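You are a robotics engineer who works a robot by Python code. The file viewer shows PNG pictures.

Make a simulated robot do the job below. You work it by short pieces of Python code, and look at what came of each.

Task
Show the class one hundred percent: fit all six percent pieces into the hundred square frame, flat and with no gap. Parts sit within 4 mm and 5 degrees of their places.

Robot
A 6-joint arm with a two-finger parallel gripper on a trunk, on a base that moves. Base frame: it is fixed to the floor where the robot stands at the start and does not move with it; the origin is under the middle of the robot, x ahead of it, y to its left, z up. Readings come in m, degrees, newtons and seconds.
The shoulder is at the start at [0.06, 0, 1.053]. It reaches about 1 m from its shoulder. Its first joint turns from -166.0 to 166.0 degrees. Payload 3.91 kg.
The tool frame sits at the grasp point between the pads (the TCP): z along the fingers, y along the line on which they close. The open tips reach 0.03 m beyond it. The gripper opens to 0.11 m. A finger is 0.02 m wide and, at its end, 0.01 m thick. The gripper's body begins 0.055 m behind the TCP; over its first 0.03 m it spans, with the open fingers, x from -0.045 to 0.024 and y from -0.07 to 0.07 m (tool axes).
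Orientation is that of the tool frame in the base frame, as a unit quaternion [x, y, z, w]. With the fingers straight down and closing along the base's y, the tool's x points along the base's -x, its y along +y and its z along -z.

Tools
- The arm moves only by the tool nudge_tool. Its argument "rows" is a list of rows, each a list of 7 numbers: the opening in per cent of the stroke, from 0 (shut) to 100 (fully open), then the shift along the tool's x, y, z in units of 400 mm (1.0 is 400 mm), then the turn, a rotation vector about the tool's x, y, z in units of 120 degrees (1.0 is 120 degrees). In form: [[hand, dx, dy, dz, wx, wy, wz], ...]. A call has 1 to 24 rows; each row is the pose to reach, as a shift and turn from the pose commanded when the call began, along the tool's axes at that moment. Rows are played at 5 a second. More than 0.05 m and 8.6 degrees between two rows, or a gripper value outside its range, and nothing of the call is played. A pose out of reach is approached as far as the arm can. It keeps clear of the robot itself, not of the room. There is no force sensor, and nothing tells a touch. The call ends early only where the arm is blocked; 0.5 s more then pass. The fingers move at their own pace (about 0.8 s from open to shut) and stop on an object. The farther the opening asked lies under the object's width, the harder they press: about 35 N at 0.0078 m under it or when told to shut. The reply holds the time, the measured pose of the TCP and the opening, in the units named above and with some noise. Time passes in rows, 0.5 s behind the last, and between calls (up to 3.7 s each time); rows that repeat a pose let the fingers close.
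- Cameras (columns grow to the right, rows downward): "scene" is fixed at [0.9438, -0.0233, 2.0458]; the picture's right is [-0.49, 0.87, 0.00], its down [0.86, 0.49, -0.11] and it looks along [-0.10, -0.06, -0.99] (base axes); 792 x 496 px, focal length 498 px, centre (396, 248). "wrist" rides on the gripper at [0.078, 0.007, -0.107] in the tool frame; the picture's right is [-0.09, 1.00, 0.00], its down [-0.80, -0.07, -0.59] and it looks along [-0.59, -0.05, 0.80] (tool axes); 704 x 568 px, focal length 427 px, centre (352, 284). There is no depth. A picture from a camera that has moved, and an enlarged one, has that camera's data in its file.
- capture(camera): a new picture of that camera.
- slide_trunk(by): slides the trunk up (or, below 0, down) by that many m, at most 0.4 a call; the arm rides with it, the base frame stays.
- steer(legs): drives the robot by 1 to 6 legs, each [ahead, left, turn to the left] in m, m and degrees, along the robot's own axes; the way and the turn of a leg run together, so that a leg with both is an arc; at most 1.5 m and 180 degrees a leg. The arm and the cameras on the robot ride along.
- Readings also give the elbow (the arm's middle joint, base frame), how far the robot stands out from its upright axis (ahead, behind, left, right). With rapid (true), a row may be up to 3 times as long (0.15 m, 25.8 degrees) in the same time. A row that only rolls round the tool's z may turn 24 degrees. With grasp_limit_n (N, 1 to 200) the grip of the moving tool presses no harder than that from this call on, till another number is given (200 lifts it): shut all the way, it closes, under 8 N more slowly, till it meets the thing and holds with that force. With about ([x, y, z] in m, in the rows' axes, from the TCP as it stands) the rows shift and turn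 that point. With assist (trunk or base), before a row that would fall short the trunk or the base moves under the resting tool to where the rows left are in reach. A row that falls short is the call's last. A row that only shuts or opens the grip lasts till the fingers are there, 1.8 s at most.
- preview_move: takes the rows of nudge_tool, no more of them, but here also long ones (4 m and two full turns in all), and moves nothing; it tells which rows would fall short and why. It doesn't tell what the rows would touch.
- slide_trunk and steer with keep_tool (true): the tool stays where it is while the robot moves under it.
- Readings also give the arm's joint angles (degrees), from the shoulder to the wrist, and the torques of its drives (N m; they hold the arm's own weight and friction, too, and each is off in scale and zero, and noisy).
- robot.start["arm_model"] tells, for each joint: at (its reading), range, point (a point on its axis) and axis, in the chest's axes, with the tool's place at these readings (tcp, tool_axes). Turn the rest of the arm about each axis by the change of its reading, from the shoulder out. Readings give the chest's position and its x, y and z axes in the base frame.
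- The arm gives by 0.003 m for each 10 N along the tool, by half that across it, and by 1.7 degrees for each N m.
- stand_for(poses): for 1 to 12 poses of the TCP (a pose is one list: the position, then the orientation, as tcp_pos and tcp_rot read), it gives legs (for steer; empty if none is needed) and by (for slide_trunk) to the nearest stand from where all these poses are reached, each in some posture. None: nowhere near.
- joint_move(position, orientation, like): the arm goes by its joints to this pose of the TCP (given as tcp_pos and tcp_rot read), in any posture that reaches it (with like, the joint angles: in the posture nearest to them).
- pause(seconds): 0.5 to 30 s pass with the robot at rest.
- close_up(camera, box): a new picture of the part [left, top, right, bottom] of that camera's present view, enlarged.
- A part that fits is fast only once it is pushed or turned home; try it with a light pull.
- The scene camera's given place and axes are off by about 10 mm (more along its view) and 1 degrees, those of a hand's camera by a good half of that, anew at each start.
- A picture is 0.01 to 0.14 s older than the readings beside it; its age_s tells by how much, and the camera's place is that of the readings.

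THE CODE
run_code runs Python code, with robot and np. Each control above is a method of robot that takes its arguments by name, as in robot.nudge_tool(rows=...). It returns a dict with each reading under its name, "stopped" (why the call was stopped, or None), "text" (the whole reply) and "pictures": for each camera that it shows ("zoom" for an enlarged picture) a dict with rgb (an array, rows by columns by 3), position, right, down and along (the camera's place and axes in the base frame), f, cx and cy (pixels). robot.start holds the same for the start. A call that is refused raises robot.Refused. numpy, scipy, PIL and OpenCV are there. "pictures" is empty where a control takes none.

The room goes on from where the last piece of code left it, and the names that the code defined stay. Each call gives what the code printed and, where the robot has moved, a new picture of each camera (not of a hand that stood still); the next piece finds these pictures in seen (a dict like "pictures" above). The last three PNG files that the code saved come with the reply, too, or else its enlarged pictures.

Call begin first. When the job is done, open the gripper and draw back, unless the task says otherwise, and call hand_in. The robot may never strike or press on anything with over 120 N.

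Request:
begin()

```text
The code runs in /workdir/runs/start0.
t: 0.0
tcp_pos: [0.1675, -0.4366, 1.0828]
tcp_rot: [0.0, 1.0, 0.001, 0.0]
grip_width: 0.1099
joint angles: [67.8, 23.6, 0.0, 88.0, 0.0, 68.4, -67.8]
joint torques: [-0.33, -13.28, -2.02, -8.68, -0.9, -0.25, 0.1]
elbow: [0.1106, -0.1163, 1.4662]
trunk travel left (down, up): [-0.468, 0.072]
robot x, y, heading: [-0.0006, -0.0019, -0.0]
stands out: [0.28, 0.28, 0.28, 0.506]
chest position: [0.0004, -0.0005, 1.0528]
chest axes: [[1.0, 0.0, 0.0001], [0.0, 1.0, 0.0013], [-0.0001, -0.0013, 1.0]]
at 0 s; pictures: scene, wrist
```

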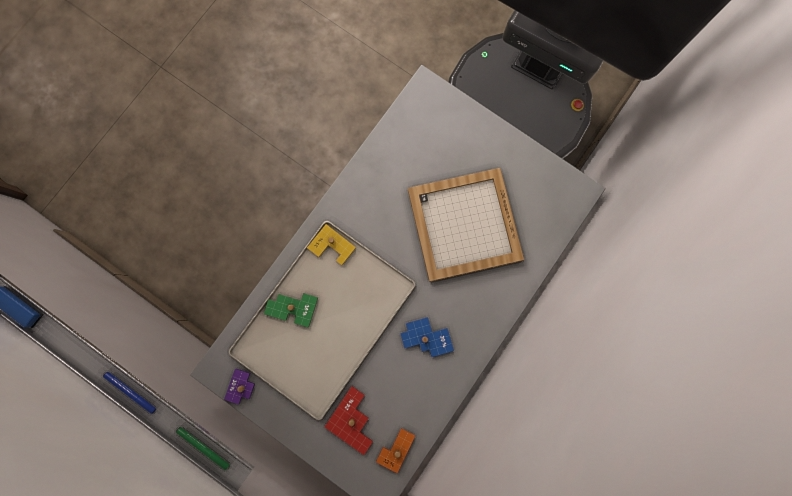

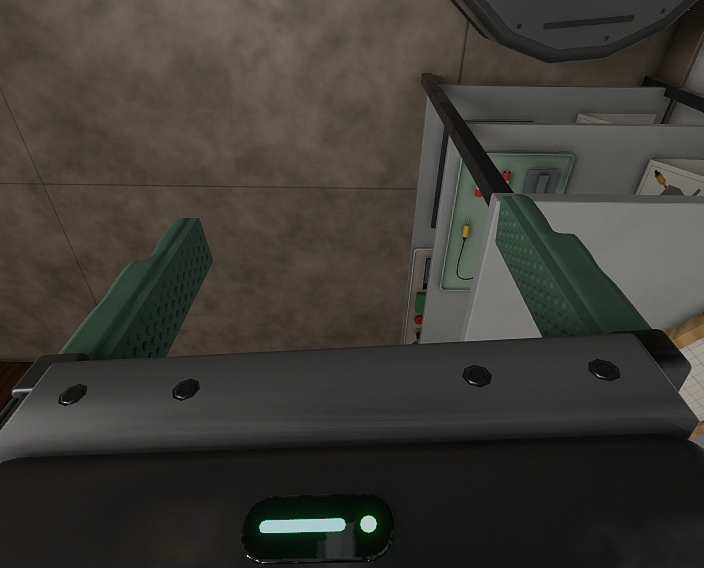

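```python
print(robot.start.keys())
print(robot.start['arm_model'])
for k,v in robot.start['pictures'].items():
    print(k,{a:b for a,b in v.items() if a!='rgb'})
from PIL import Image
def cu(cam,box,name=None):
    r=robot.close_up(camera=cam,box=box)
    p=r['pictures']['zoom']
    if name: Image.fromarray(p['rgb']).save(name)
    return p
z1=cu('scene',[380,155,550,295],'z1.png')
z2=cu('scene',[215,210,385,340],'z2.png')
z3=cu('scene',[300,305,490,485],'z3.png')
print(z1['rgb'].shape,{a:b for a,b in z1.items() if a!='rgb'})
```

```text
dict_keys(['stopped', 'text', 't', 'tcp_pos', 'tcp_rot', 'grip_width', 'joint angles', 'joint torques', 'elbow', 'trunk travel left (down, up)', 'robot x, y, heading', 'stands out', 'chest position', 'chest axes', 'pictures', 'arm_model'])
{'at': [67.81, 23.65, 0.0, 87.97, -0.01, 68.36, -67.81], 'range': [[-164.0, 164.0], [-84.0, 118.0], [0.0, 0.0], [2.0, 152.0], [-164.0, 164.0], [-115.0, 115.0], [-172.0, 172.0]], 'point': [[0.0601, 0.0011, -0.1799], [0.0601, 0.0014, 0.0001], [0.0796, -0.0464, 0.1183], [0.1079, -0.1154, 0.4142], [0.1414, -0.1976, 0.3254], [0.1671, -0.4331, 0.2355], [0.1671, -0.4332, 0.1655]], 'axis': [[-0.0001, -0.0013, -1.0], [0.926, 0.3776, -0.0006], [0.0, 0.0, 0.0], [0.926, 0.3776, -0.0006], [0.351, -0.8613, -0.3674], [0.9259, 0.3777, -0.0007], [-0.0001, -0.0016, -1.0]], 'slides': [False, False, False, False, False, False, False], 'tcp': [0.167, -0.4334, 0.0305], 'tool_axes': [[-1.0, 0.0, 0.0001], [0.0, 1.0, -0.0016], [-0.0001, -0.0016, -1.0]]}
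scene {'position': array([ 0.9438, -0.0233,  2.0458]), 'right': array([-0.493 ,  0.8701,  0.    ]), 'down': array([ 0.8646,  0.4899, -0.1118]), 'along': array([-0.0973, -0.0551, -0.9937]), 'f': 497.7, 'cx': 396.0, 'cy': 248.0, 'age_s': 0.093}
wrist {'position': array([ 0.09  , -0.4294,  1.1884]), 'right': array([ 8.790e-02,  9.961e-01, -1.000e-04]), 'down': array([ 0.8008, -0.0707,  0.5947]), 'along': array([ 0.5924, -0.0524, -0.8039]), 'f': 427.1, 'cx': 352.0, 'cy': 284.0, 'age_s': 0.082}
(496, 792, 3) {'position': array([ 0.9438, -0.0233,  2.0458]), 'right': array([-0.493 ,  0.8701,  0.    ]), 'down': array([ 0.8646,  0.4899, -0.1118]), 'along': array([-0.0973, -0.0551, -0.9937]), 'f': 1763.4, 'cx': 151.5, 'cy': 329.5, 'age_s': 0.093}
at 0 s; pictures: z1.png, z2.png, z3.png
```

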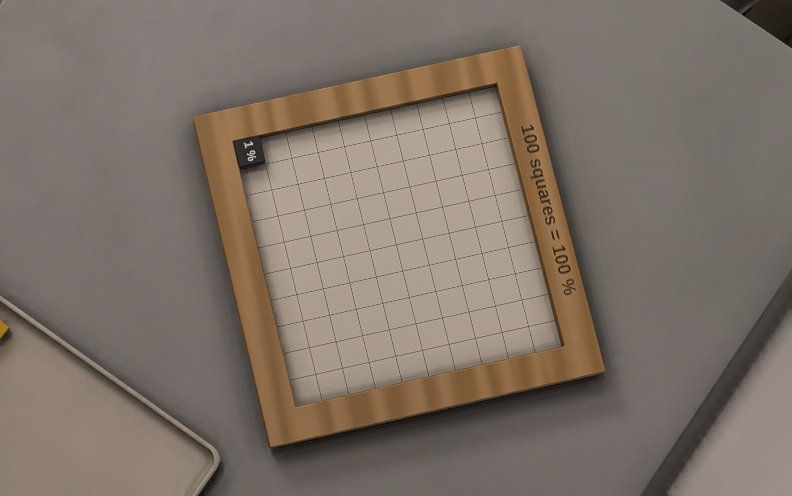

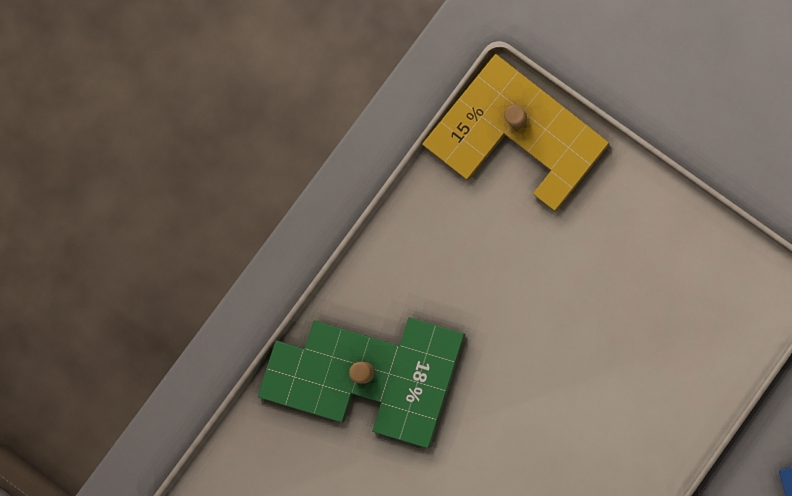

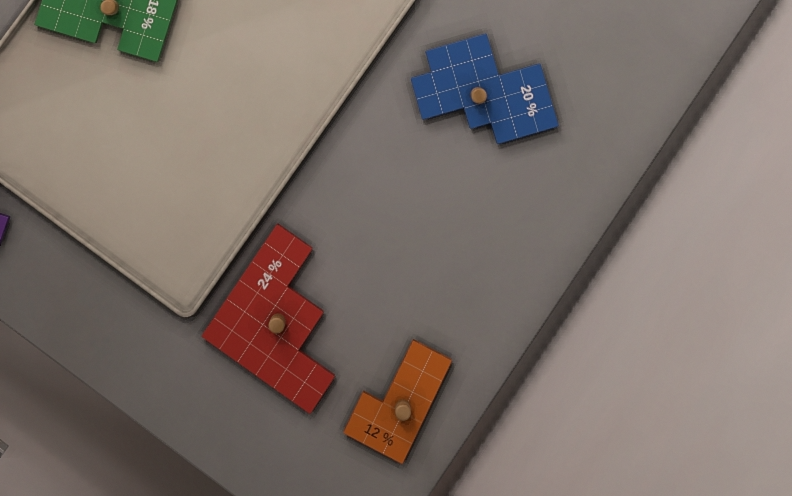

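```python
cents={'yellow':(331,243),'green':(292,309),'purple':(239,386),'blue':(428,338),'red':(350,420),'orange':(397,450)}
Z={}
ims=[]
for k,(u,v) in cents.items():
    p=cu('scene',[u-62,v-41,u+62,v+41])
    Z[k]=p
    print(k,p['f'],p['cx'],p['cy'],p['rgb'].shape)
    ims.append(p['rgb'][:,148:644])
Image.fromarray(np.hstack(ims[:3])).save('a.png')
Image.fromarray(np.hstack(ims[3:])).save('b.png')
```

```text
yellow 3010.7 789.2 278.2 (496, 792, 3)
green 3010.7 1025.1 -121.0 (496, 792, 3)
purple 3010.7 1345.7 -586.7 (496, 792, 3)
blue 3010.7 202.4 -296.4 (496, 792, 3)
red 3010.7 674.2 -792.4 (496, 792, 3)
orange 3010.7 390.0 -973.9 (496, 792, 3)
at 0 s; pictures: a.png, b.png
```

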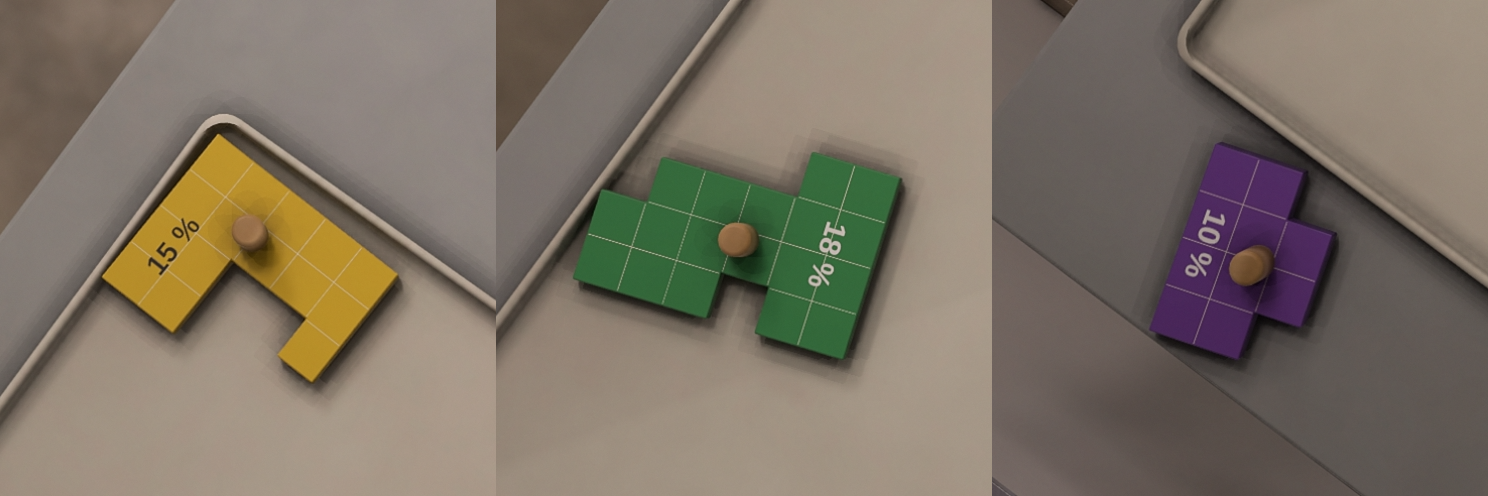

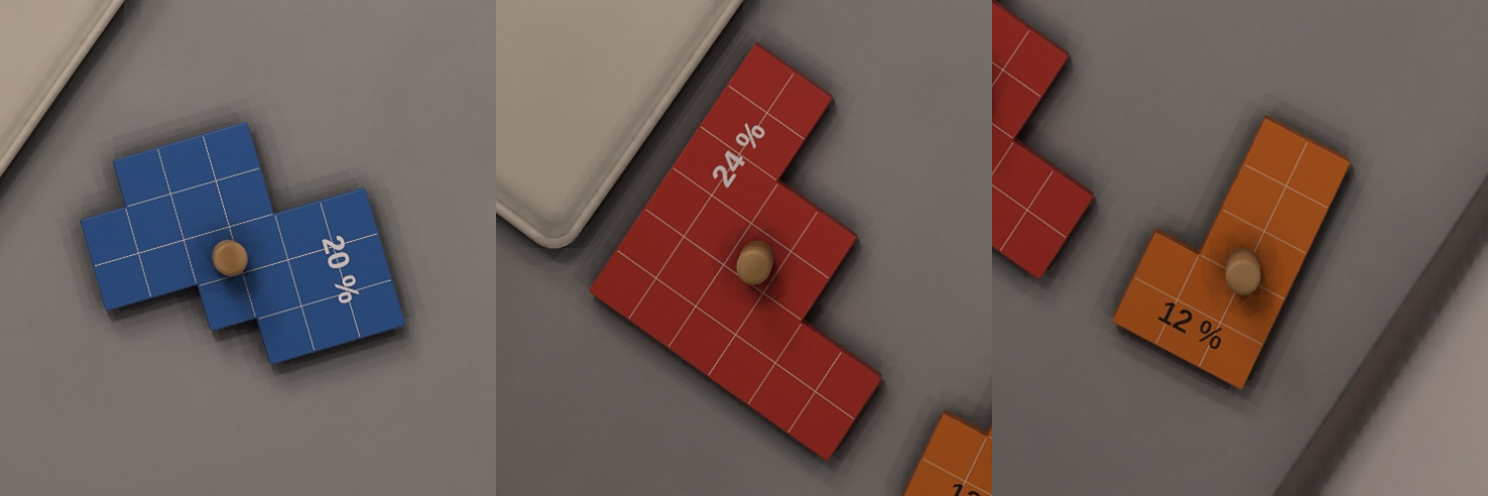

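```python
SH={'yellow':["XXXXX","XXXXX","XX..X","XX..."],
'green':["....XX",".XXXXX","XXXXXX","XXX.XX"],
'purple':["XX.","XXX","XXX","XX."],
'blue':[".XXX..","XXXX..","XXXXXX","..XXXX","...XXX"],
'red':["XX....","XX....","XXXX..","XXXX..","XXXXXX","XXXXXX"],
'orange':[".XX",".XX",".XX","XXX","XXX"]}
M={k:np.array([[c=='X' for c in r] for r in v]) for k,v in SH.items()}
sols=[]
def solve(B,left,pl):
    if not left: sols.append(list(pl)); return
    r,c=np.argwhere(B==0)[0]
    for k in left:
        for q in range(4):
            m=np.rot90(M[k],q)
            c0=c-np.argmax(m[0]); h,w=m.shape
            if c0<0 or c0+w>10 or r+h>10: continue
            if (B[r:r+h,c0:c0+w][m]!=0).any(): continue
            B2=B.copy(); B2[r:r+h,c0:c0+w][m]=ord(k[0])
            solve(B2,[x for x in left if x!=k],pl+[(k,q,int(r),int(c0))])
B=np.zeros((10,10),int);B[0,0]=ord('1')
solve(B,list(M),[])
for s in sols:
    print(s)
    B=np.full((10,10),'1')
    for k,q,r,c in s:
        m=np.rot90(M[k],q);B[r:r+m.shape[0],c:c+m.shape[1]][m]=k[0]
    print('\n'.join(' '.join(x) for x in B))
def ray(p,u,v):
    d=np.array(p['along'])+np.array(p['right'])*(u-p['cx'])/p['f']+np.array(p['down'])*(v-p['cy'])/p['f']
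    return d/np.linalg.norm(d)
def hit(p,u,v,z):
    d=ray(p,u,v);o=np.array(p['position']);return o+d*(z-o[2])/d[2]
def proj(p,X):
    d=np.asarray(X)-np.array(p['position'])
    a=d@np.array(p['along'])
    return np.stack([p['cx']+p['f']*(d@np.array(p['right']))/a,p['cy']+p['f']*(d@np.array(p['down']))/a],-1)
S=robot.start['pictures']['scene'];W=robot.start['pictures']['wrist']
def tri(obs):
    A=np.zeros((3,3));b=np.zeros(3)
    for p,u,v in obs:
        d=ray(p,u,v);P=np.eye(3)-np.outer(d,d);A+=P;b+=P@np.array(p['position'])
    X=np.linalg.solve(A,b)
    return X,[np.round(proj(p,X)-[u,v],1) for p,u,v in obs]
print(tri([(S,421,65),(W,492,195)]))
for z in (0.75,0.8,0.85):
    print(z)
    for n,(u,v) in {'c1':(421,65),'c2':(604,188),'c3':(191,374),'f00':(420,194),'f01':(494,179),'f11':(513,253),'f10':(437,269),**cents}.items():
        print(n,hit(S,u,v,z).round(3))
```

```text
[('blue', 0, 0, 0), ('red', 2, 0, 4), ('purple', 0, 3, 0), ('green', 0, 4, 2), ('yellow', 2, 6, 5), ('orange', 3, 7, 0)]
1 b b b r r r r r r
b b b b r r r r r r
b b b b b b r r r r
p p b b b b r r r r
p p p b b b g g r r
p p p g g g g g r r
p p g g g g g g y y
o o g g g y g g y y
o o o o o y y y y y
o o o o o y y y y y
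(array([ 0.32539565, -0.28639155,  0.71288027]), [array([ 2., -0.]), array([-4.5,  2.3])])
0.75
c1 [ 0.345 -0.284  0.75 ]
c2 [0.405 0.306 0.75 ]
c3 [ 1.355 -0.39   0.75 ]
f00 [ 0.66  -0.111  0.75 ]
f01 [0.528 0.041 0.75 ]
f11 [0.677 0.178 0.75 ]
f10 [0.812 0.025 0.75 ]
yellow [ 0.889 -0.25   0.75 ]
green [ 1.087 -0.251  0.75 ]
purple [ 1.321 -0.268  0.75 ]
blue [0.979 0.091 0.75 ]
red [1.254 0.019 0.75 ]
orange [1.259 0.158 0.75 ]
0.8
c1 [ 0.368 -0.274  0.8  ]
c2 [0.426 0.294 0.8  ]
c3 [ 1.34  -0.376  0.8  ]
f00 [ 0.671 -0.107  0.8  ]
f01 [0.544 0.038 0.8  ]
f11 [0.688 0.17  0.8  ]
f10 [0.817 0.023 0.8  ]
yellow [ 0.892 -0.241  0.8  ]
green [ 1.082 -0.242  0.8  ]
purple [ 1.306 -0.259  0.8  ]
blue [0.977 0.087 0.8  ]
red [1.242 0.017 0.8  ]
orange [1.247 0.151 0.8  ]
0.85
c1 [ 0.392 -0.264  0.85 ]
c2 [0.447 0.281 0.85 ]
c3 [ 1.324 -0.362  0.85 ]
f00 [ 0.682 -0.104  0.85 ]
f01 [0.56  0.036 0.85 ]
f11 [0.698 0.162 0.85 ]
f10 [0.822 0.021 0.85 ]
yellow [ 0.894 -0.233  0.85 ]
green [ 1.076 -0.233  0.85 ]
purple [ 1.292 -0.249  0.85 ]
blue [0.976 0.082 0.85 ]
red [1.23  0.016 0.85 ]
orange [1.235 0.144 0.85 ]
at 0 s; pictures: none, as the robot has not moved
```

```python
from scipy.spatial.transform import Rotation as R
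import cv2
SOL={k:(q,r,c) for k,q,r,c in sols[0]}
for n,(u,v,z) in {'skirt1':(55,230,0.05),'skirt2':(210,345,0.05),'tray1':(0,275,0.9),'tray2':(252,468,0.9),'x':(27,197,0.0),'wallL':(640,80,0)}.items(): print(n,hit(S,u,v,z).round(3))
rs=[robot.pause(seconds=0.5) for i in range(5)]
for r in rs: print(r['t'],r['tcp_pos'],r['tcp_rot'],r['robot x, y, heading'],r['grip_width'])
print(rs[-1]['text'])
def Rdown(yaw):  # yaw = direction in which the hand camera looks (deg); 0 = base +x
    return R.from_euler('z',yaw,degrees=True)*R.from_quat([0,1,0,0])
def pose(p,yaw): return list(map(float,p))+list(map(float,Rdown(yaw).as_quat()))
print(robot.stand_for(poses=[pose([1.26,0.16,0.77],90)]))
print(robot.stand_for(poses=[pose([1.26,0.16,0.77],90),pose([1.32,-0.27,0.77],90),pose([0.67,0.03,0.77],90)]))
```

```text
skirt1 [ 1.366 -1.372  0.05 ]
skirt2 [ 1.446 -0.583  0.05 ]
tray1 [ 1.336 -0.849  0.9  ]
tray2 [ 1.413 -0.122  0.9  ]
x [ 1.318 -1.586  0.   ]
wallL [-0.406  0.418  0.   ]
0.5 [0.1675, -0.4364, 1.083] [0.0, 1.0, 0.001, 0.0] [-0.0006, -0.0019, -0.0] 0.1099
1.0 [0.1672, -0.4365, 1.0826] [0.0, 1.0, 0.001, 0.0] [-0.0006, -0.0019, -0.0] 0.1099
1.5 [0.1672, -0.4364, 1.0826] [0.0, 1.0, 0.001, 0.0] [-0.0006, -0.0019, -0.0] 0.1099
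2.0 [0.1672, -0.4364, 1.0826] [0.0, 1.0, 0.001, 0.0] [-0.0006, -0.0019, -0.0] 0.1099
2.5 [0.1672, -0.4364, 1.0826] [0.0, 1.0, 0.001, 0.0] [-0.0006, -0.0019, -0.0] 0.1099
t: 2.5
tcp_pos: [0.1672, -0.4364, 1.0826]
tcp_rot: [0.0, 1.0, 0.001, 0.0]
grip_width: 0.1099
joint angles: [67.8, 23.7, 0.0, 88.0, 0.0, 68.4, -67.9]
joint torques: [-0.65, -13.56, -1.96, -8.64, -0.88, -0.21, 0.14]
elbow: [0.1106, -0.1163, 1.4662]
trunk travel left (down, up): [-0.468, 0.072]
robot x, y, heading: [-0.0006, -0.0019, -0.0]
stands out: [0.28, 0.28, 0.28, 0.506]
chest position: [0.0004, -0.0005, 1.0528]
chest axes: [[1.0, 0.0, 0.0001], [0.0, 1.0, 0.0013], [-0.0001, -0.0013, 1.0]]
{'stopped': None, 'text': 'legs: [[0.975, 0.675, 0.0]]\nby: 0.0', 'legs': [[0.975, 0.675, 0.0]], 'by': 0.0, 'pictures': {}}
{'stopped': None, 'text': 'legs: None\nby: None', 'legs': None, 'by': None, 'pictures': {}}
at 3 s; pictures: scene, wrist
```

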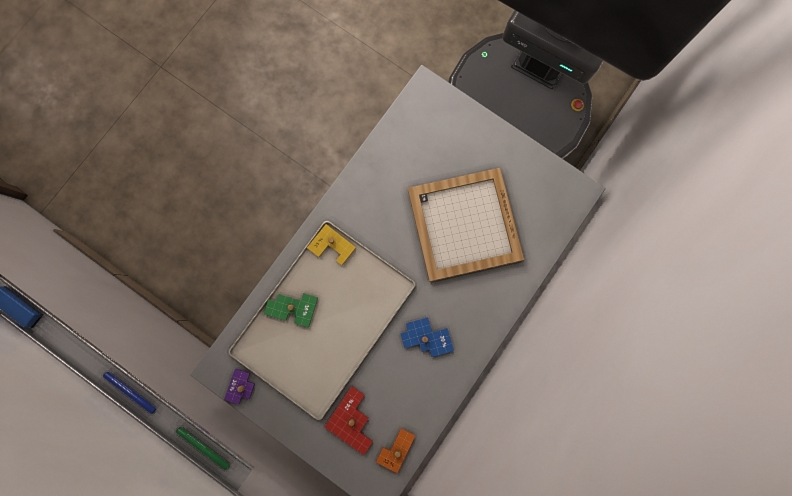

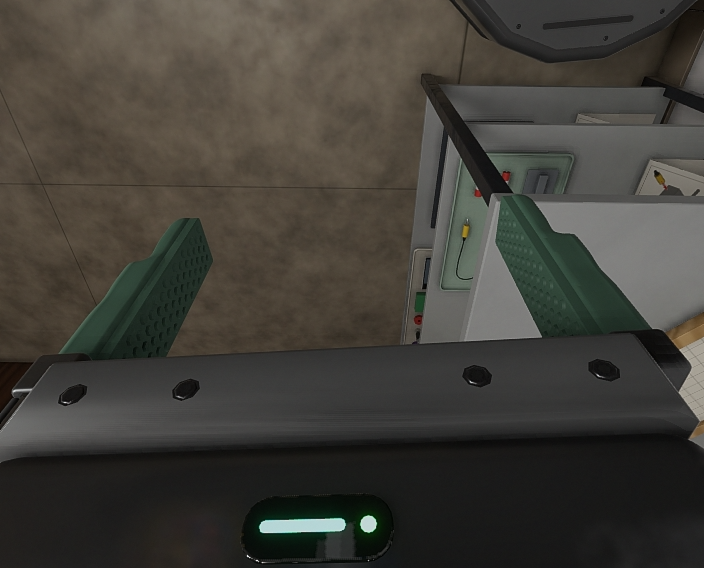

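```python
last=rs[-1]
def state():
    return np.array(last['tcp_pos']),R.from_quat(last['tcp_rot'])
GRIP=100
def mkrows(wps,grip,step=0.04,astep=7.5,hold=0,p0=None,R0=None):
    if p0 is None: p0,R0=state()
    rows=[];pp,Rp=p0,R0
    for p,Rr in wps:
        p=np.array(p,float)
        rv=(Rp.inv()*Rr).as_rotvec()
        n=max(1,int(np.ceil(max(np.linalg.norm(p-pp)/step,np.degrees(np.linalg.norm(rv))/astep))))
        for i in range(1,n+1):
            rows.append((pp+(p-pp)*i/n,Rp*R.from_rotvec(rv*i/n)))
        pp,Rp=p,Rr
    rows+= [rows[-1]]*hold
    return rows
def rel(rows,grip,p0,R0):
    return [[float(grip)]+list(map(float,R0.inv().apply(p-p0)/0.4))+list(map(float,np.degrees((R0.inv()*Rr).as_rotvec())/120)) for p,Rr in rows]
def go(wps,grip=None,step=0.04,astep=7.5,hold=1,quiet=False,**kw):
    global last,GRIP
    if grip is not None: GRIP=grip
    rows=mkrows(wps,GRIP,step,astep,hold)
    nch=int(np.ceil(len(rows)/20)); sz=int(np.ceil(len(rows)/nch))
    for i in range(0,len(rows),sz):
        p0,R0=state()
        last=robot.nudge_tool(rows=rel(rows[i:i+sz],GRIP,p0,R0),**kw)
        if last['stopped']:
            print('STOPPED',last['stopped']);print(last['text']);raise RuntimeError('stopped')
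    p,Rr=state()
    if not quiet: print('at',p,'err mm',np.round((p-rows[-1][0])*1e3,1),'rot err',np.round(np.degrees((Rr*rows[-1][1].inv()).as_rotvec()),2),'w',last['grip_width'],'j',last['joint angles'])
    return last
def prev(wps):
    p0,R0=state()
    r=robot.preview_move(rows=rel([(np.array(p,float),Rr) for p,Rr in wps],GRIP,p0,R0))
    print(r['text']);return r
def cap(cam='wrist',name=None):
    r=robot.capture(camera=cam)
    p=r['pictures'][cam]
    p['tcp']=r.get('tcp_pos',last['tcp_pos']);p['rot']=r.get('tcp_rot',last['tcp_rot'])
    if name: Image.fromarray(p['rgb']).save(name)
    return p
prev([([0.45,-0.2,1.05],Rdown(0)),([0.62,0.03,0.95],Rdown(0))])
go([([0.45,-0.2,1.05],Rdown(0)),([0.62,0.03,0.95],Rdown(0))])
print(last['text'],last['pictures'].keys())
r=robot.capture(camera='wrist');print(r['text'],r.keys())
```

```text
every row is in reach
at [0.6189 0.0325 0.95  ] err mm [-1.1  2.5  0. ] rot err [0. 0. 0.] w 0.1099 j [-10.0, 45.9, 0.0, 75.8, 0.1, 58.2, 10.0]
t: 7.4
tcp_pos: [0.6189, 0.0325, 0.95]
tcp_rot: [0.0, 1.0, 0.0, 0.0]
grip_width: 0.1099
joint angles: [-10.0, 45.9, 0.0, 75.8, 0.1, 58.2, 10.0]
joint torques: [-0.06, -21.07, -2.1, -7.45, -0.73, -0.2, 0.11]
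elbow: [0.3305, 0.0466, 1.3896]
joints allow a turn about the tool's z of: [160.0, -180.0]
trunk travel left (down, up): [-0.468, 0.072]
robot x, y, heading: [-0.0006, -0.0019, -0.0]
stands out: [0.663, 0.28, 0.28, 0.28]
chest position: [0.0029, 0.0006, 1.0522]
chest axes: [[1.0, 0.0, -0.0014], [0.0, 1.0, -0.0003], [0.0014, 0.0003, 1.0]] dict_keys([])
taken dict_keys(['stopped', 'text', 'taken', 'pictures'])
at 7 s; pictures: scene, wrist
```

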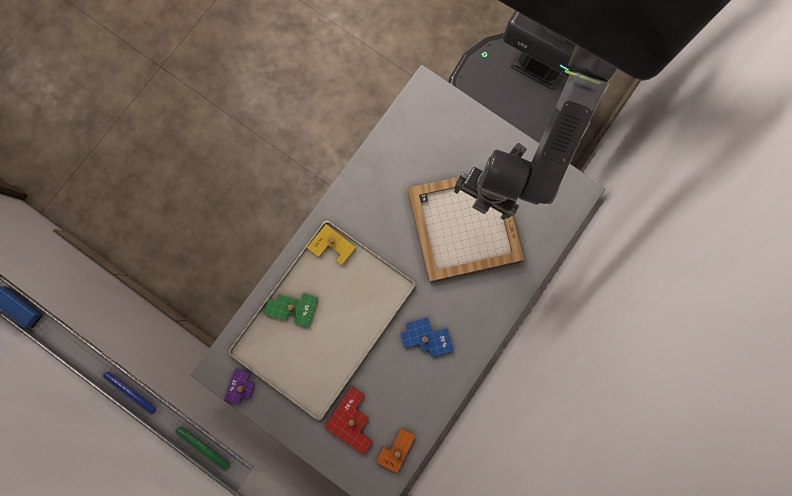

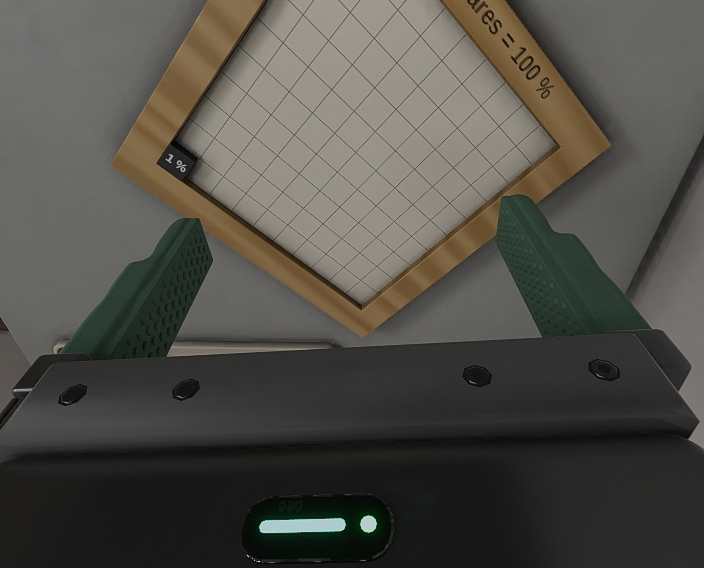

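```python
FC=np.array([0.672,0.033])
def dirv(y): return np.array([np.cos(np.radians(y)),np.sin(np.radians(y))])
def settle(t=0.5):
    global last
    last=robot.pause(seconds=t); return last
views=[]
for yaw,back,z,tilt in [(0,0.06,0.95,0),(0,0.02,0.86,0),(45,0.03,0.88,0),(90,0.05,0.95,0),(130,0.02,0.86,0),(60,-0.04,0.93,20),(-45,0.03,0.88,0),(-90,0.04,0.93,0),(-135,0.01,0.85,0),(-30,-0.03,0.90,20)]:
    p=np.r_[FC-back*dirv(yaw),z]
    Rr=Rdown(yaw)*R.from_euler('y',tilt,degrees=True)
    go([(p,Rr)],astep=8)
    settle()
    views.append(cap())
def mosaic(ims,n,name,s=0.5):
    ims=[cv2.resize(i,None,fx=s,fy=s,interpolation=cv2.INTER_AREA) for i in ims]
    while len(ims)%n: ims.append(np.zeros_like(ims[0]))
    Image.fromarray(np.vstack([np.hstack(ims[i:i+n]) for i in range(0,len(ims),n)])).save(name)
mosaic([v['rgb'][:380] for v in views],3,'a.png',0.7)
```

```text
at [0.6119 0.0314 0.9494] err mm [-0.1 -1.6 -0.6] rot err [0. 0. 0.] w 0.1099 j [-10.1, 45.4, 0.0, 77.1, 0.1, 57.4, 10.0]
at [0.6512 0.0327 0.8607] err mm [-0.8 -0.3  0.7] rot err [0.   0.11 0.  ] w 0.1099 j [-9.4, 57.3, 0.0, 70.8, 0.1, 51.8, 9.3]
at [0.6528 0.0115 0.8797] err mm [ 2.  -0.3 -0.3] rot err [-0.21 -0.09  0.28] w 0.1099 j [-7.5, 55.5, 0.0, 70.6, -0.3, 53.8, -37.6]
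at [ 0.6706 -0.0168  0.9496] err mm [-1.4  0.2 -0.4] rot err [ 0.16  0.   -0.16] w 0.1099 j [-4.5, 51.4, 0.0, 64.8, 0.2, 63.7, -85.5]
at [0.6849 0.0181 0.8597] err mm [ 0.   0.4 -0.3] rot err [-0.06  0.15  0.31] w 0.1099 j [-7.6, 60.5, 0.0, 63.4, -0.1, 56.1, -122.6]
at [0.6916 0.0667 0.9313] err mm [-0.4 -0.9  1.3] rot err [-0.09 -0.39 -0.14] w 0.1099 j [-16.2, 61.9, 0.0, 51.4, -14.0, 81.2, -39.6]
at [0.6504 0.055  0.8778] err mm [-0.4  0.8 -2.2] rot err [ 0.09  0.21 -0.18] w 0.1099 j [-11.5, 55.7, 0.0, 70.3, 0.2, 54.3, 56.6]
at [0.6738 0.0727 0.9311] err mm [ 1.8 -0.3  1.1] rot err [-0.16  0.16  0.24] w 0.1099 j [-12.9, 53.6, 0.0, 63.9, -0.1, 62.6, 102.7]
at [0.6776 0.041  0.8495] err mm [-1.5  0.9 -0.5] rot err [ 0.32  0.13 -0.33] w 0.1099 j [-9.7, 60.8, 0.0, 64.8, 0.3, 54.3, 145.0]
at [0.6975 0.0188 0.8993] err mm [-0.5  0.8 -0.7] rot err [-0.13 -0.05 -0.01] w 0.1099 j [-4.0, 66.3, 0.0, 42.9, 10.8, 87.5, 31.9]
at 31 s; pictures: scene, wrist, a.png
```

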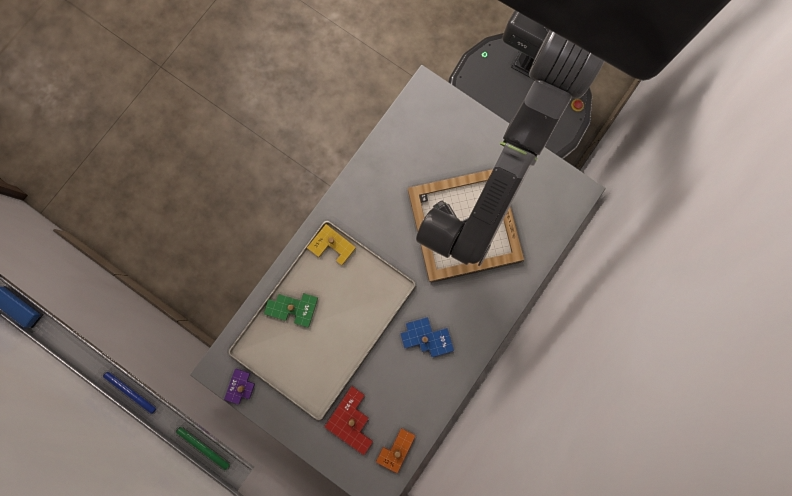

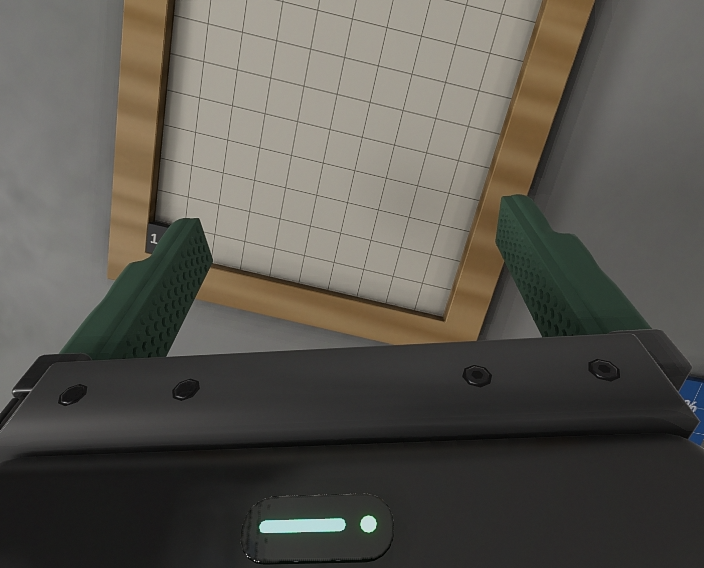

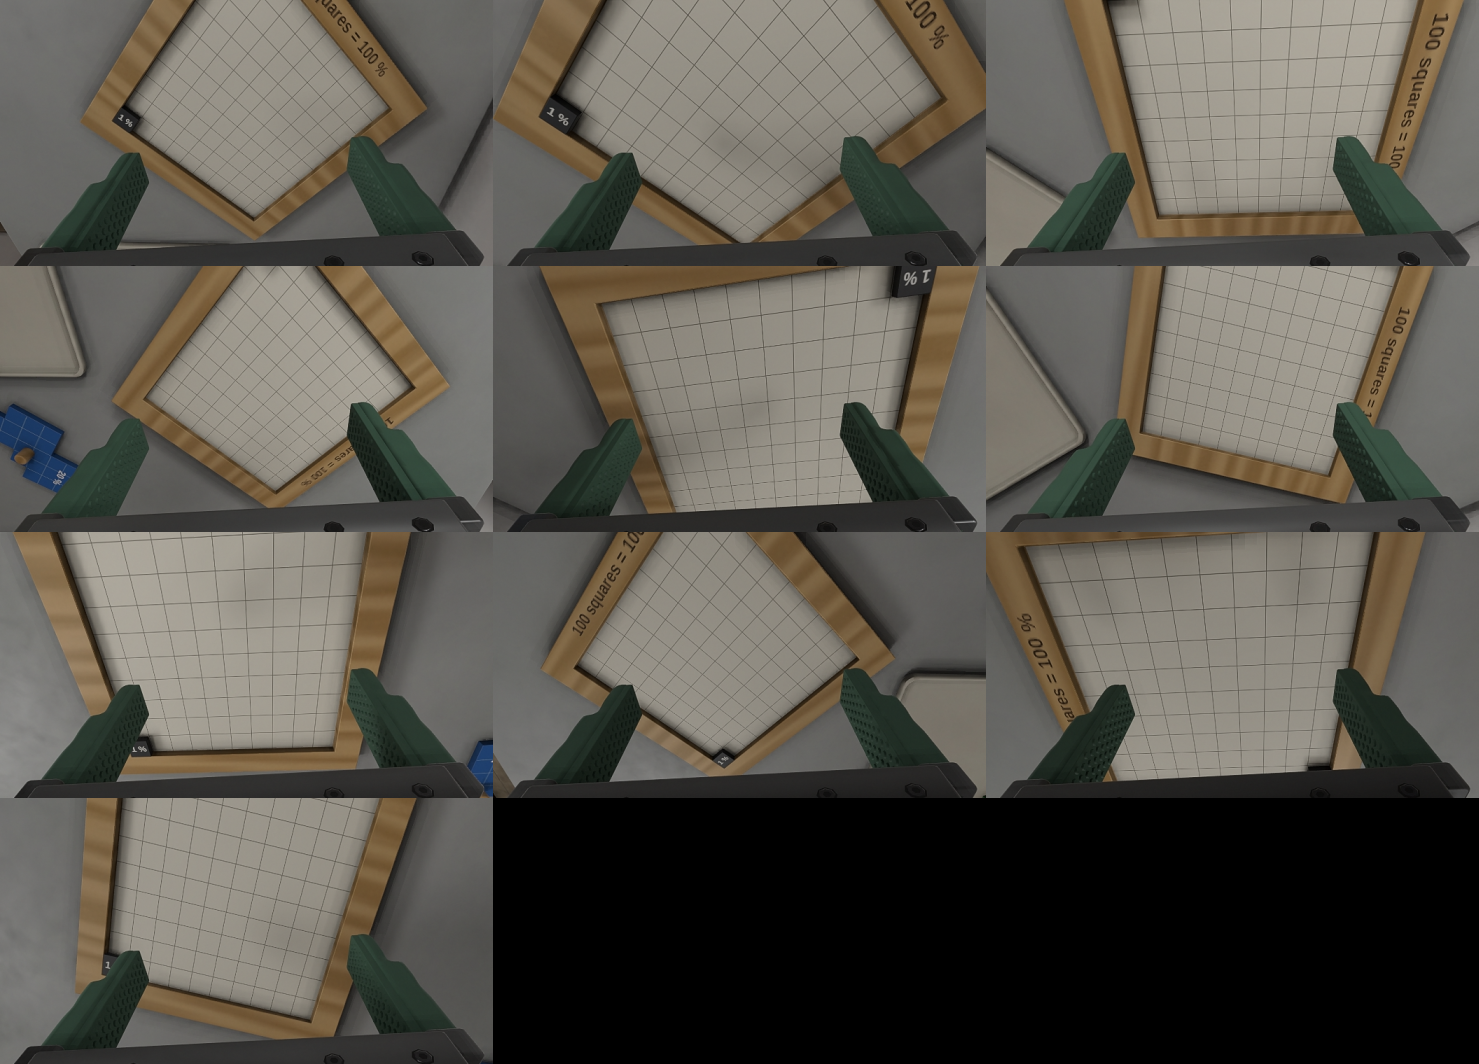

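```python
from scipy.optimize import least_squares
from scipy.ndimage import map_coordinates, gaussian_filter
def corr(p,d):
    Rc=np.c_[p['right'],p['down'],p['along']]
    Rc=R.from_matrix(Rc).as_matrix()
    R2=Rc@R.from_rotvec(d[3:6]).as_matrix()
    q=dict(p);q['position']=np.array(p['position'])+Rc@d[:3];q['right'],q['down'],q['along']=R2.T
    return q
def Rz(a): return R.from_euler('z',a,degrees=True).as_matrix()
def loc2w(F,P): # F=(x,y,z,yaw)
    return np.asarray(P,float)@Rz(F[3]).T+np.array(F[:3])
ob=[(0,0,0,112,118),(0,1,0,253,219),(0,1,1,391,109),(1,0,0,46,118),(1,1,1,454,99),(2,1,0,170,219),(3,1,0,144,133),(3,1,1,276,228),(3,0,1,415,122),(4,1,0,104,38),(5,1,0,153,167),(5,1,1,345,210),(6,1,0,335,219),(7,0,1,81,136),(7,0,0,230,236),(7,1,0,366,127),(8,1,1,32,14),(9,1,0,312,224)]
def f(x):
    return np.concatenate([proj(corr(views[i],x[:6]),loc2w(x[6:10],[(a-.5)*x[10],(b-.5)*x[10],0]))-np.array([u,v])/0.7 for i,a,b,u,v in ob])
s=least_squares(f,[0,0,0,0,0,0,0.672,0.033,0.75,41.5,0.2],x_scale='jac')
print(s.x.round(4),s.fun.round(1))
x0=s.x.copy()
# mask of the open gripper
def gmask():
    m=np.ones((568,704),np.uint8)
    cv2.fillPoly(m,[np.array([(0,365),(45,345),(120,258),(172,212),(205,210),(220,260),(182,346),(530,330),(490,245),(492,190),(535,188),(560,225),(585,228),(660,325),(704,345),(704,568),(0,568)])],0)
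    return m
GM=gmask()
def linepts(p,segs,sign=-1,rng=0.004,n=33,mask=None,thr=6,chan=None):
    # segs: list of (P world, tangent world, normal world); returns sub-pixel picture points of a thin line near P
    g=p['rgb'].astype(float).mean(2) if chan is None else chan
    out=[]
    ts=np.linspace(-1,1,7)*0.002; ns=np.linspace(-rng,rng,n)
    for k,(P,T,N) in enumerate(segs):
        X=P+ts[:,None,None]*T+ns[None,:,None]*N
        uv=proj(p,X)
        if uv[...,0].min()<2 or uv[...,1].min()<2 or uv[...,0].max()>g.shape[1]-3 or uv[...,1].max()>g.shape[0]-3: continue
        if mask is not None and not mask[uv[...,1].astype(int),uv[...,0].astype(int)].all(): continue
        pr=sign*map_coordinates(g,[uv[...,1]-0.5,uv[...,0]-0.5],order=1).mean(0)
        pr=pr-np.median(pr);i=np.argmax(pr)
        if pr[i]<thr or i<2 or i>n-3 or pr[0]>pr[i]*0.5 or pr[-1]>pr[i]*0.5: continue
        a=i;b=i
        while a>0 and pr[a-1]>pr[i]*0.3:a-=1
        while b<n-1 and pr[b+1]>pr[i]*0.3:b+=1
        w=pr[a:b+1]-pr[i]*0.3
        o=(w*ns[a:b+1]).sum()/w.sum()
        out.append((k,proj(p,P+o*N)))
    return out
GS=[]
for i in range(1,10):
    for j in range(10):
        if i==1 and j==0: continue
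        GS.append(((i-5,j-4.5),0)); GS.append(((j-4.5,i-5),1))  # axis of the normal
def gridobs(p,F,pitch,rng,mask):
    E=Rz(F[3]).T
    segs=[(loc2w(F,[a*pitch,b*pitch,0]),E[1-ax],E[ax]) for (a,b),ax in GS]
    o=linepts(p,segs,-1,rng,mask=mask)
    return np.array([k for k,_ in o],int),np.array([u for _,u in o])
def hits(p,uv,z):
    d=np.array(p['along'])+np.outer((uv[:,0]-p['cx'])/p['f'],p['right'])+np.outer((uv[:,1]-p['cy'])/p['f'],p['down'])
    o=np.array(p['position']);return o+d*((z-o[2])/d[:,2])[:,None]
GA=np.array([g[0] for g in GS]);GX=np.array([g[1] for g in GS])
def gridres(p,F,pitch,ks,uv):
    L=(hits(p,uv,F[2])-np.array(F[:3]))@Rz(F[3])
    return (L[np.arange(len(ks)),GX[ks]]-GA[ks,GX[ks]]*pitch)*1e3
x=x0.copy();x[8]-=0.008;x[10]/=10
for rng in (0.006,0.004,0.003):
    O=[gridobs(corr(v,x[:6]),x[6:10],x[10],rng,GM) for v in views]
    f=lambda x:np.concatenate([gridres(corr(v,x[:6]),x[6:10],x[10],*o) for v,o in zip(views,O)])
    s=least_squares(f,x,x_scale='jac',loss='soft_l1',f_scale=0.3);x=s.x
    print(x.round(5),len(s.fun),np.median(abs(s.fun)),s.fun.std())
for v,o in zip(views,O):
    r=gridres(corr(v,x[:6]),x[6:10],x[10],*o);ax=GX[o[0]]
    print(len(r),np.median(r[ax==0]).round(2),np.median(r[ax==1]).round(2),r.std().round(2))
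```

```text
[-3.60000e-03  7.00000e-04 -2.50000e-03 -2.40000e-03  2.19000e-02
 -4.49000e-02  6.44600e-01  3.17000e-02  7.66700e-01  4.53016e+01
  1.97800e-01] [-0.9  2.6  0.1  2.1 -0.9 -0.4  1.3 -1.8  1.6  1.8  2.3 -0.1 -0.4  0.8
  0.3  0.2  0.9 -0.8 -0.1 -1.8  0.5  0.1 -1.9 -0.  -1.7 -2.4 -0.3 -0.1
  1.5 -0.4  0.3  0.6 -1.   1.  -1.7 -0.5]
[-9.600000e-04  1.130000e-03 -4.320000e-03 -1.610000e-03  1.188000e-02
 -4.271000e-02  6.449400e-01  3.235000e-02  7.612700e-01  4.489625e+01
  1.981000e-02] 1519 0.2532266134194806 0.48809266444427724
[-9.300000e-04  1.180000e-03 -4.480000e-03 -1.600000e-03  1.174000e-02
 -4.264000e-02  6.449300e-01  3.235000e-02  7.613100e-01  4.489018e+01
  1.982000e-02] 1539 0.25404536125941957 0.4866346535151421
[-9.500000e-04  1.150000e-03 -4.470000e-03 -1.680000e-03  1.193000e-02
 -4.311000e-02  6.449300e-01  3.234000e-02  7.613000e-01  4.491858e+01
  1.982000e-02] 1548 0.25700604074798195 0.4871323344125811
170 0.51 0.09 0.25
140 -0.71 0.23 0.5
148 0.05 -0.33 0.25
172 0.02 -0.8 0.42
149 -0.1 0.16 0.17
153 -0.3 0.39 0.38
152 0.17 -1.34 0.78
169 -0.29 0.2 0.3
147 0.14 0.16 0.24
148 0.59 -0.04 0.36
at 31 s; pictures: none, as the robot has not moved
```

```python
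def pnp(v,o,F,pitch,d0):
    s=least_squares(lambda d:gridres(corr(v,d),F,pitch,*o),d0,x_scale='jac',loss='soft_l1',f_scale=0.2)
    return s
for v,o in zip(views,O):
    s=pnp(v,o,x[6:10],x[10],x[:6])
    q=corr(v,s.x);q0=corr(v,x[:6])
    dR=R.from_matrix(np.c_[q['right'],q['down'],q['along']]@np.c_[q0['right'],q0['down'],q0['along']].T)
    print(((q['position']-q0['position'])*1e3).round(2),np.degrees(dR.as_rotvec()).round(2),s.fun.std().round(3),v['age_s'])
for v in views:
    Rt=R.from_quat(v['rot']);print(Rt.inv().apply(v['position']-np.array(v['tcp'])).round(4),Rt.inv().apply(v['right']).round(4),Rt.inv().apply(v['along']).round(4),v['rot'])
Image.fromarray(cv2.resize(views[2]['rgb'][170:420],None,fx=2,fy=2,interpolation=cv2.INTER_CUBIC)).save('a.png')
```

```text
[-0.38 -1.66 -0.74] [ 0.22 -0.06  0.02] 0.032 0.101
[ 0.29 -0.8   0.29] [ 0.29 -0.06  0.04] 0.016 0.084
[ 0.38 -1.07  0.48] [0.26 0.17 0.08] 0.077 0.1
[ 1.09  0.51 -0.17] [0.02 0.27 0.1 ] 0.031 0.1
[ 0.81  0.43 -0.04] [-0.14  0.17 -0.03] 0.039 0.1
[-1.96  0.74 -0.41] [-0.15 -0.45  0.13] 0.019 0.099
[-1.67 -0.16 -0.63] [ 0.18 -0.18  0.01] 0.076 0.099
[-1.39 -0.14  0.34] [ 0.05 -0.35 -0.  ] 0.028 0.098
[-0.11  1.15  0.64] [-0.28 -0.08  0.12] 0.068 0.098
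[ 0.43  1.44 -0.33] [-0.37  0.19  0.14] 0.014 0.081
[ 0.0767  0.008  -0.1058] [-0.0877  0.9961 -0.0012] [-0.5926 -0.0512  0.8038] [0.0, 1.0, 0.0, -0.001]
[ 0.0779  0.0071 -0.1048] [-8.800e-02  9.961e-01 -1.000e-04] [-0.5926 -0.0524  0.8038] [0.0, 1.0, 0.0, -0.001]
[ 0.0761  0.0076 -0.1055] [-0.0887  0.9961  0.003 ] [-0.5907 -0.0551  0.805 ] [-0.384, 0.924, -0.001, -0.001]
[ 0.0769  0.0059 -0.1064] [-0.0896  0.996   0.001 ] [-0.5924 -0.0539  0.8038] [-0.705, 0.709, 0.001, 0.001]
[ 0.0778  0.0064 -0.1069] [-8.620e-02  9.963e-01 -8.000e-04] [-0.5934 -0.0507  0.8033] [0.907, -0.422, 0.0, 0.001]
[ 0.0758  0.0084 -0.1066] [-0.0907  0.9958 -0.0034] [-0.5913 -0.0512  0.8047] [-0.493, 0.853, -0.09, -0.147]
[ 0.0768  0.0082 -0.1079] [-0.0867  0.9962  0.002 ] [-0.5941 -0.0533  0.8027] [0.384, 0.923, 0.001, -0.003]
[ 0.0792  0.0068 -0.1063] [-0.0882  0.996   0.0025] [-0.5919 -0.0545  0.8041] [0.705, 0.71, -0.002, 0.001]
[ 0.0785  0.0075 -0.1054] [-0.0902  0.9959 -0.0025] [-0.5931 -0.0517  0.8034] [0.925, 0.38, 0.001, -0.003]
[ 0.0776  0.0092 -0.1075] [-0.0895  0.996   0.0031] [-0.5928 -0.0558  0.8034] [0.255, 0.951, 0.044, -0.167]
at 31 s; pictures: a.png
```

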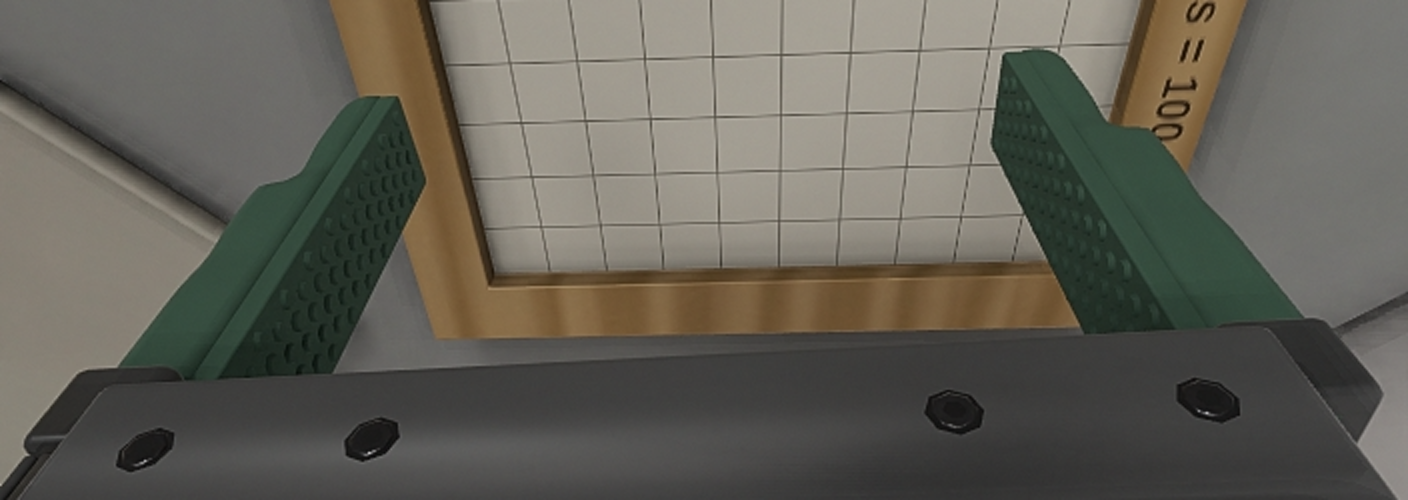

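```python
def T(Rm,t):
    A=np.eye(4);A[:3,:3]=Rm;A[:3,3]=t;return A
def Tcam(p): return T(R.from_matrix(np.c_[p['right'],p['down'],p['along']]).as_matrix(),p['position'])
def Ttcp(p): return T(R.from_quat(p['rot']).as_matrix(),p['tcp'])
def TF(F): return T(Rz(F[3]),F[:3])
def Td(d): return T(R.from_rotvec(d[3:6]).as_matrix(),d[:3])
def vec(A): return np.r_[A[:3,3],R.from_matrix(A[:3,:3]).as_rotvec()]
def withT(p,A):
    q=dict(p);q['position']=A[:3,3].copy();q['right'],q['down'],q['along']=A[:3,:3].T;return q
inv=np.linalg.inv
X0=T(R.from_matrix(np.c_[[-0.088,0.9961,0],[-0.8008,-0.0707,-0.5947],[-0.5924,-0.0524,0.8039]]).as_matrix(),[0.078,0.007,-0.107])
CF=[]
for v,o in zip(views,O):
    s=pnp(v,o,x[6:10],0.02,x[:6]);CF.append(inv(TF(x[6:10]))@Tcam(corr(v,s.x)))
def he(tools,CF,y0,show=True):
    def f(y):
        out=[]
        for A,C in zip(tools,CF):
            C=C.copy();C[:3,3]*=y[10]
            B=TF(y[6:10])@C@inv(X0@Td(y[:6]))
            out.append(np.r_[(B[:3,3]-A[:3,3])*1e3,np.degrees(R.from_matrix(B[:3,:3]@A[:3,:3].T).as_rotvec())*5])
        return np.concatenate(out)
    s=least_squares(f,y0,x_scale='jac')
    cov=inv(s.jac.T@s.jac)*s.fun.var()
    print(s.x.round(4));print(np.sqrt(np.diag(cov)).round(4));r=s.fun.reshape(-1,6)/[1,1,1,5,5,5]
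    if show: print(r.round(2))
    print(r.std(0).round(2));return s.x
np.set_printoptions(suppress=True,linewidth=160)
y1=he([Ttcp(v) for v in views],CF,np.r_[x[:10],1])
y2=he([Tcam(v)@inv(X0) for v in views],CF,np.r_[x[:10],1])
```

```text
[ 0.002   0.0024 -0.007  -0.0019 -0.0063 -0.0111  0.6443  0.0324  0.7634 42.8029  0.9969]
[0.0003 0.0007 0.0015 0.0005 0.0017 0.0025 0.0002 0.0002 0.0011 0.1711 0.0038]
[[ 0.21  0.69 -0.8   0.04 -0.03  0.02]
 [-0.06 -0.78 -1.29  0.04 -0.04  0.01]
 [ 0.11  0.1  -0.48 -0.14 -0.    0.01]
 [ 0.1   0.39  0.3  -0.02 -0.04 -0.01]
 [ 0.15 -0.45  0.46  0.02  0.03  0.05]
 [-0.35  0.43 -0.44  0.04  0.15 -0.14]
 [ 0.31 -0.38  1.04 -0.12  0.04  0.07]
 [-0.63  0.54  0.48  0.12  0.04 -0.04]
 [ 0.4  -0.31 -0.28 -0.21 -0.01 -0.03]
 [-0.25 -0.22  1.03 -0.11  0.08  0.06]]
[0.3  0.47 0.74 0.1  0.06 0.06]
[ 0.0012  0.0017 -0.0069 -0.0018 -0.0022 -0.0168  0.6449  0.033   0.7618 43.1717  0.9981]
[0.0002 0.0005 0.0011 0.0004 0.0012 0.0018 0.0001 0.0001 0.0008 0.123  0.0027]
[[-0.23  0.21 -0.3  -0.02 -0.02 -0.03]
 [ 0.75  0.04  0.09  0.04 -0.03 -0.01]
 [-0.23 -0.13  0.42  0.06  0.03  0.03]
 [-0.69  0.44  0.21 -0.02  0.02  0.05]
 [ 0.24 -0.03 -0.3  -0.   -0.03 -0.08]
 [ 0.5  -0.29 -0.07 -0.03 -0.12  0.06]
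 [-0.59  0.44 -0.77  0.04  0.02 -0.04]
 [ 0.42 -0.29  0.49  0.08 -0.1  -0.05]
 [ 0.15  0.12  0.48 -0.08  0.06  0.07]
 [-0.32 -0.52 -0.26 -0.04  0.07  0.07]]
[0.46 0.3  0.39 0.05 0.06 0.05]
at 31 s; pictures: none, as the robot has not moved
```

```python
def Tavg(v):
    A=Ttcp(v);B=Tcam(v)@inv(X0)
    return A@Td(vec(inv(A)@B)*0.6)
y3=he([Tavg(v) for v in views],CF,np.r_[x[:10],1])
XC=X0@Td(y3[:6])
toolcam=withT(views[0],XC)
for P,uv in [((0.01,-0.055,0.03),(199,218.5)),((-0.01,-0.055,0.03),(212.5,261)),((0.01,0.055,0.03),(501,197.5)),((-0.01,0.055,0.03),(496,241))]:
    print(proj(toolcam,P).round(1),uv,(hit(toolcam,*uv,0.03)*1e3).round(1))
print(XC.round(4))
# rim: triangulate with per-view exact poses in frame coordinates
VF=[withT(v,C) for v,C in zip(views,CF)]
def rectify(p,z,c=(0,0),half=0.13,res=0.00025,yaw=0):
    n=int(2*half/res);a=(np.arange(n)+.5)*res-half
    Xg,Yg=np.meshgrid(a,a,indexing='ij')
    P=np.stack([Xg,Yg,0*Xg],-1)@Rz(yaw).T+[c[0],c[1],z]
    uv=proj(p,P).astype(np.float32)-0.5
    return cv2.remap(p['rgb'],uv[...,0],uv[...,1],cv2.INTER_CUBIC)
for nm,ab in {'00':(0,0),'10':(1,0),'11':(1,1),'01':(0,1)}.items():
    oo=[(VF[i],u/.7,v/.7) for i,a,b,u,v in ob if (a,b)==ab]
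    if len(oo)>1: print(nm,tri(oo)[0].round(4))
mosaic([rectify(VF[i],0.008) for i in (0,3,7,2)],2,'a.png',0.7)
```

```text
[ 0.0015  0.002  -0.0069 -0.0019 -0.0039 -0.0145  0.6446  0.0328  0.7624 43.0242  0.9976]
[0.0002 0.0004 0.0008 0.0003 0.0009 0.0013 0.0001 0.0001 0.0006 0.089  0.002 ]
[[-0.06  0.4  -0.5   0.01 -0.03 -0.01]
 [ 0.43 -0.29 -0.46  0.04 -0.03 -0.  ]
 [-0.09 -0.04  0.06 -0.02  0.02  0.02]
 [-0.37  0.42  0.25 -0.02 -0.    0.02]
 [ 0.2  -0.2   0.01  0.01 -0.01 -0.03]
 [ 0.16 -0.   -0.22 -0.   -0.01 -0.02]
 [-0.23  0.11 -0.05 -0.02  0.02  0.  ]
 [ 0.    0.04  0.49  0.1  -0.05 -0.05]
 [ 0.25 -0.05  0.17 -0.13  0.03  0.03]
 [-0.29 -0.4   0.26 -0.07  0.07  0.07]]
[0.24 0.25 0.3  0.06 0.03 0.03]
[202.4 215.6] (199, 218.5) [  8.9 -56.7  30. ]
[216.6 259.9] (212.5, 261) [-10.4 -56.8  30. ]
[499.4 195.8] (501, 197.5) [ 9.3 55.6 30. ]
[493.  243.2] (496, 241) [-9.1 56.1 30. ]
[[-0.0787 -0.8009 -0.5936  0.0804]
 [ 0.9968 -0.0562 -0.0563  0.0087]
 [ 0.0118 -0.5961  0.8028 -0.1137]
 [ 0.      0.      0.      1.    ]]
00 [-0.1011 -0.099   0.0071]
10 [ 0.1001 -0.1005  0.0047]
11 [0.0996 0.1007 0.005 ]
01 [-0.1003  0.1003  0.006 ]
at 31 s; pictures: a.png
```

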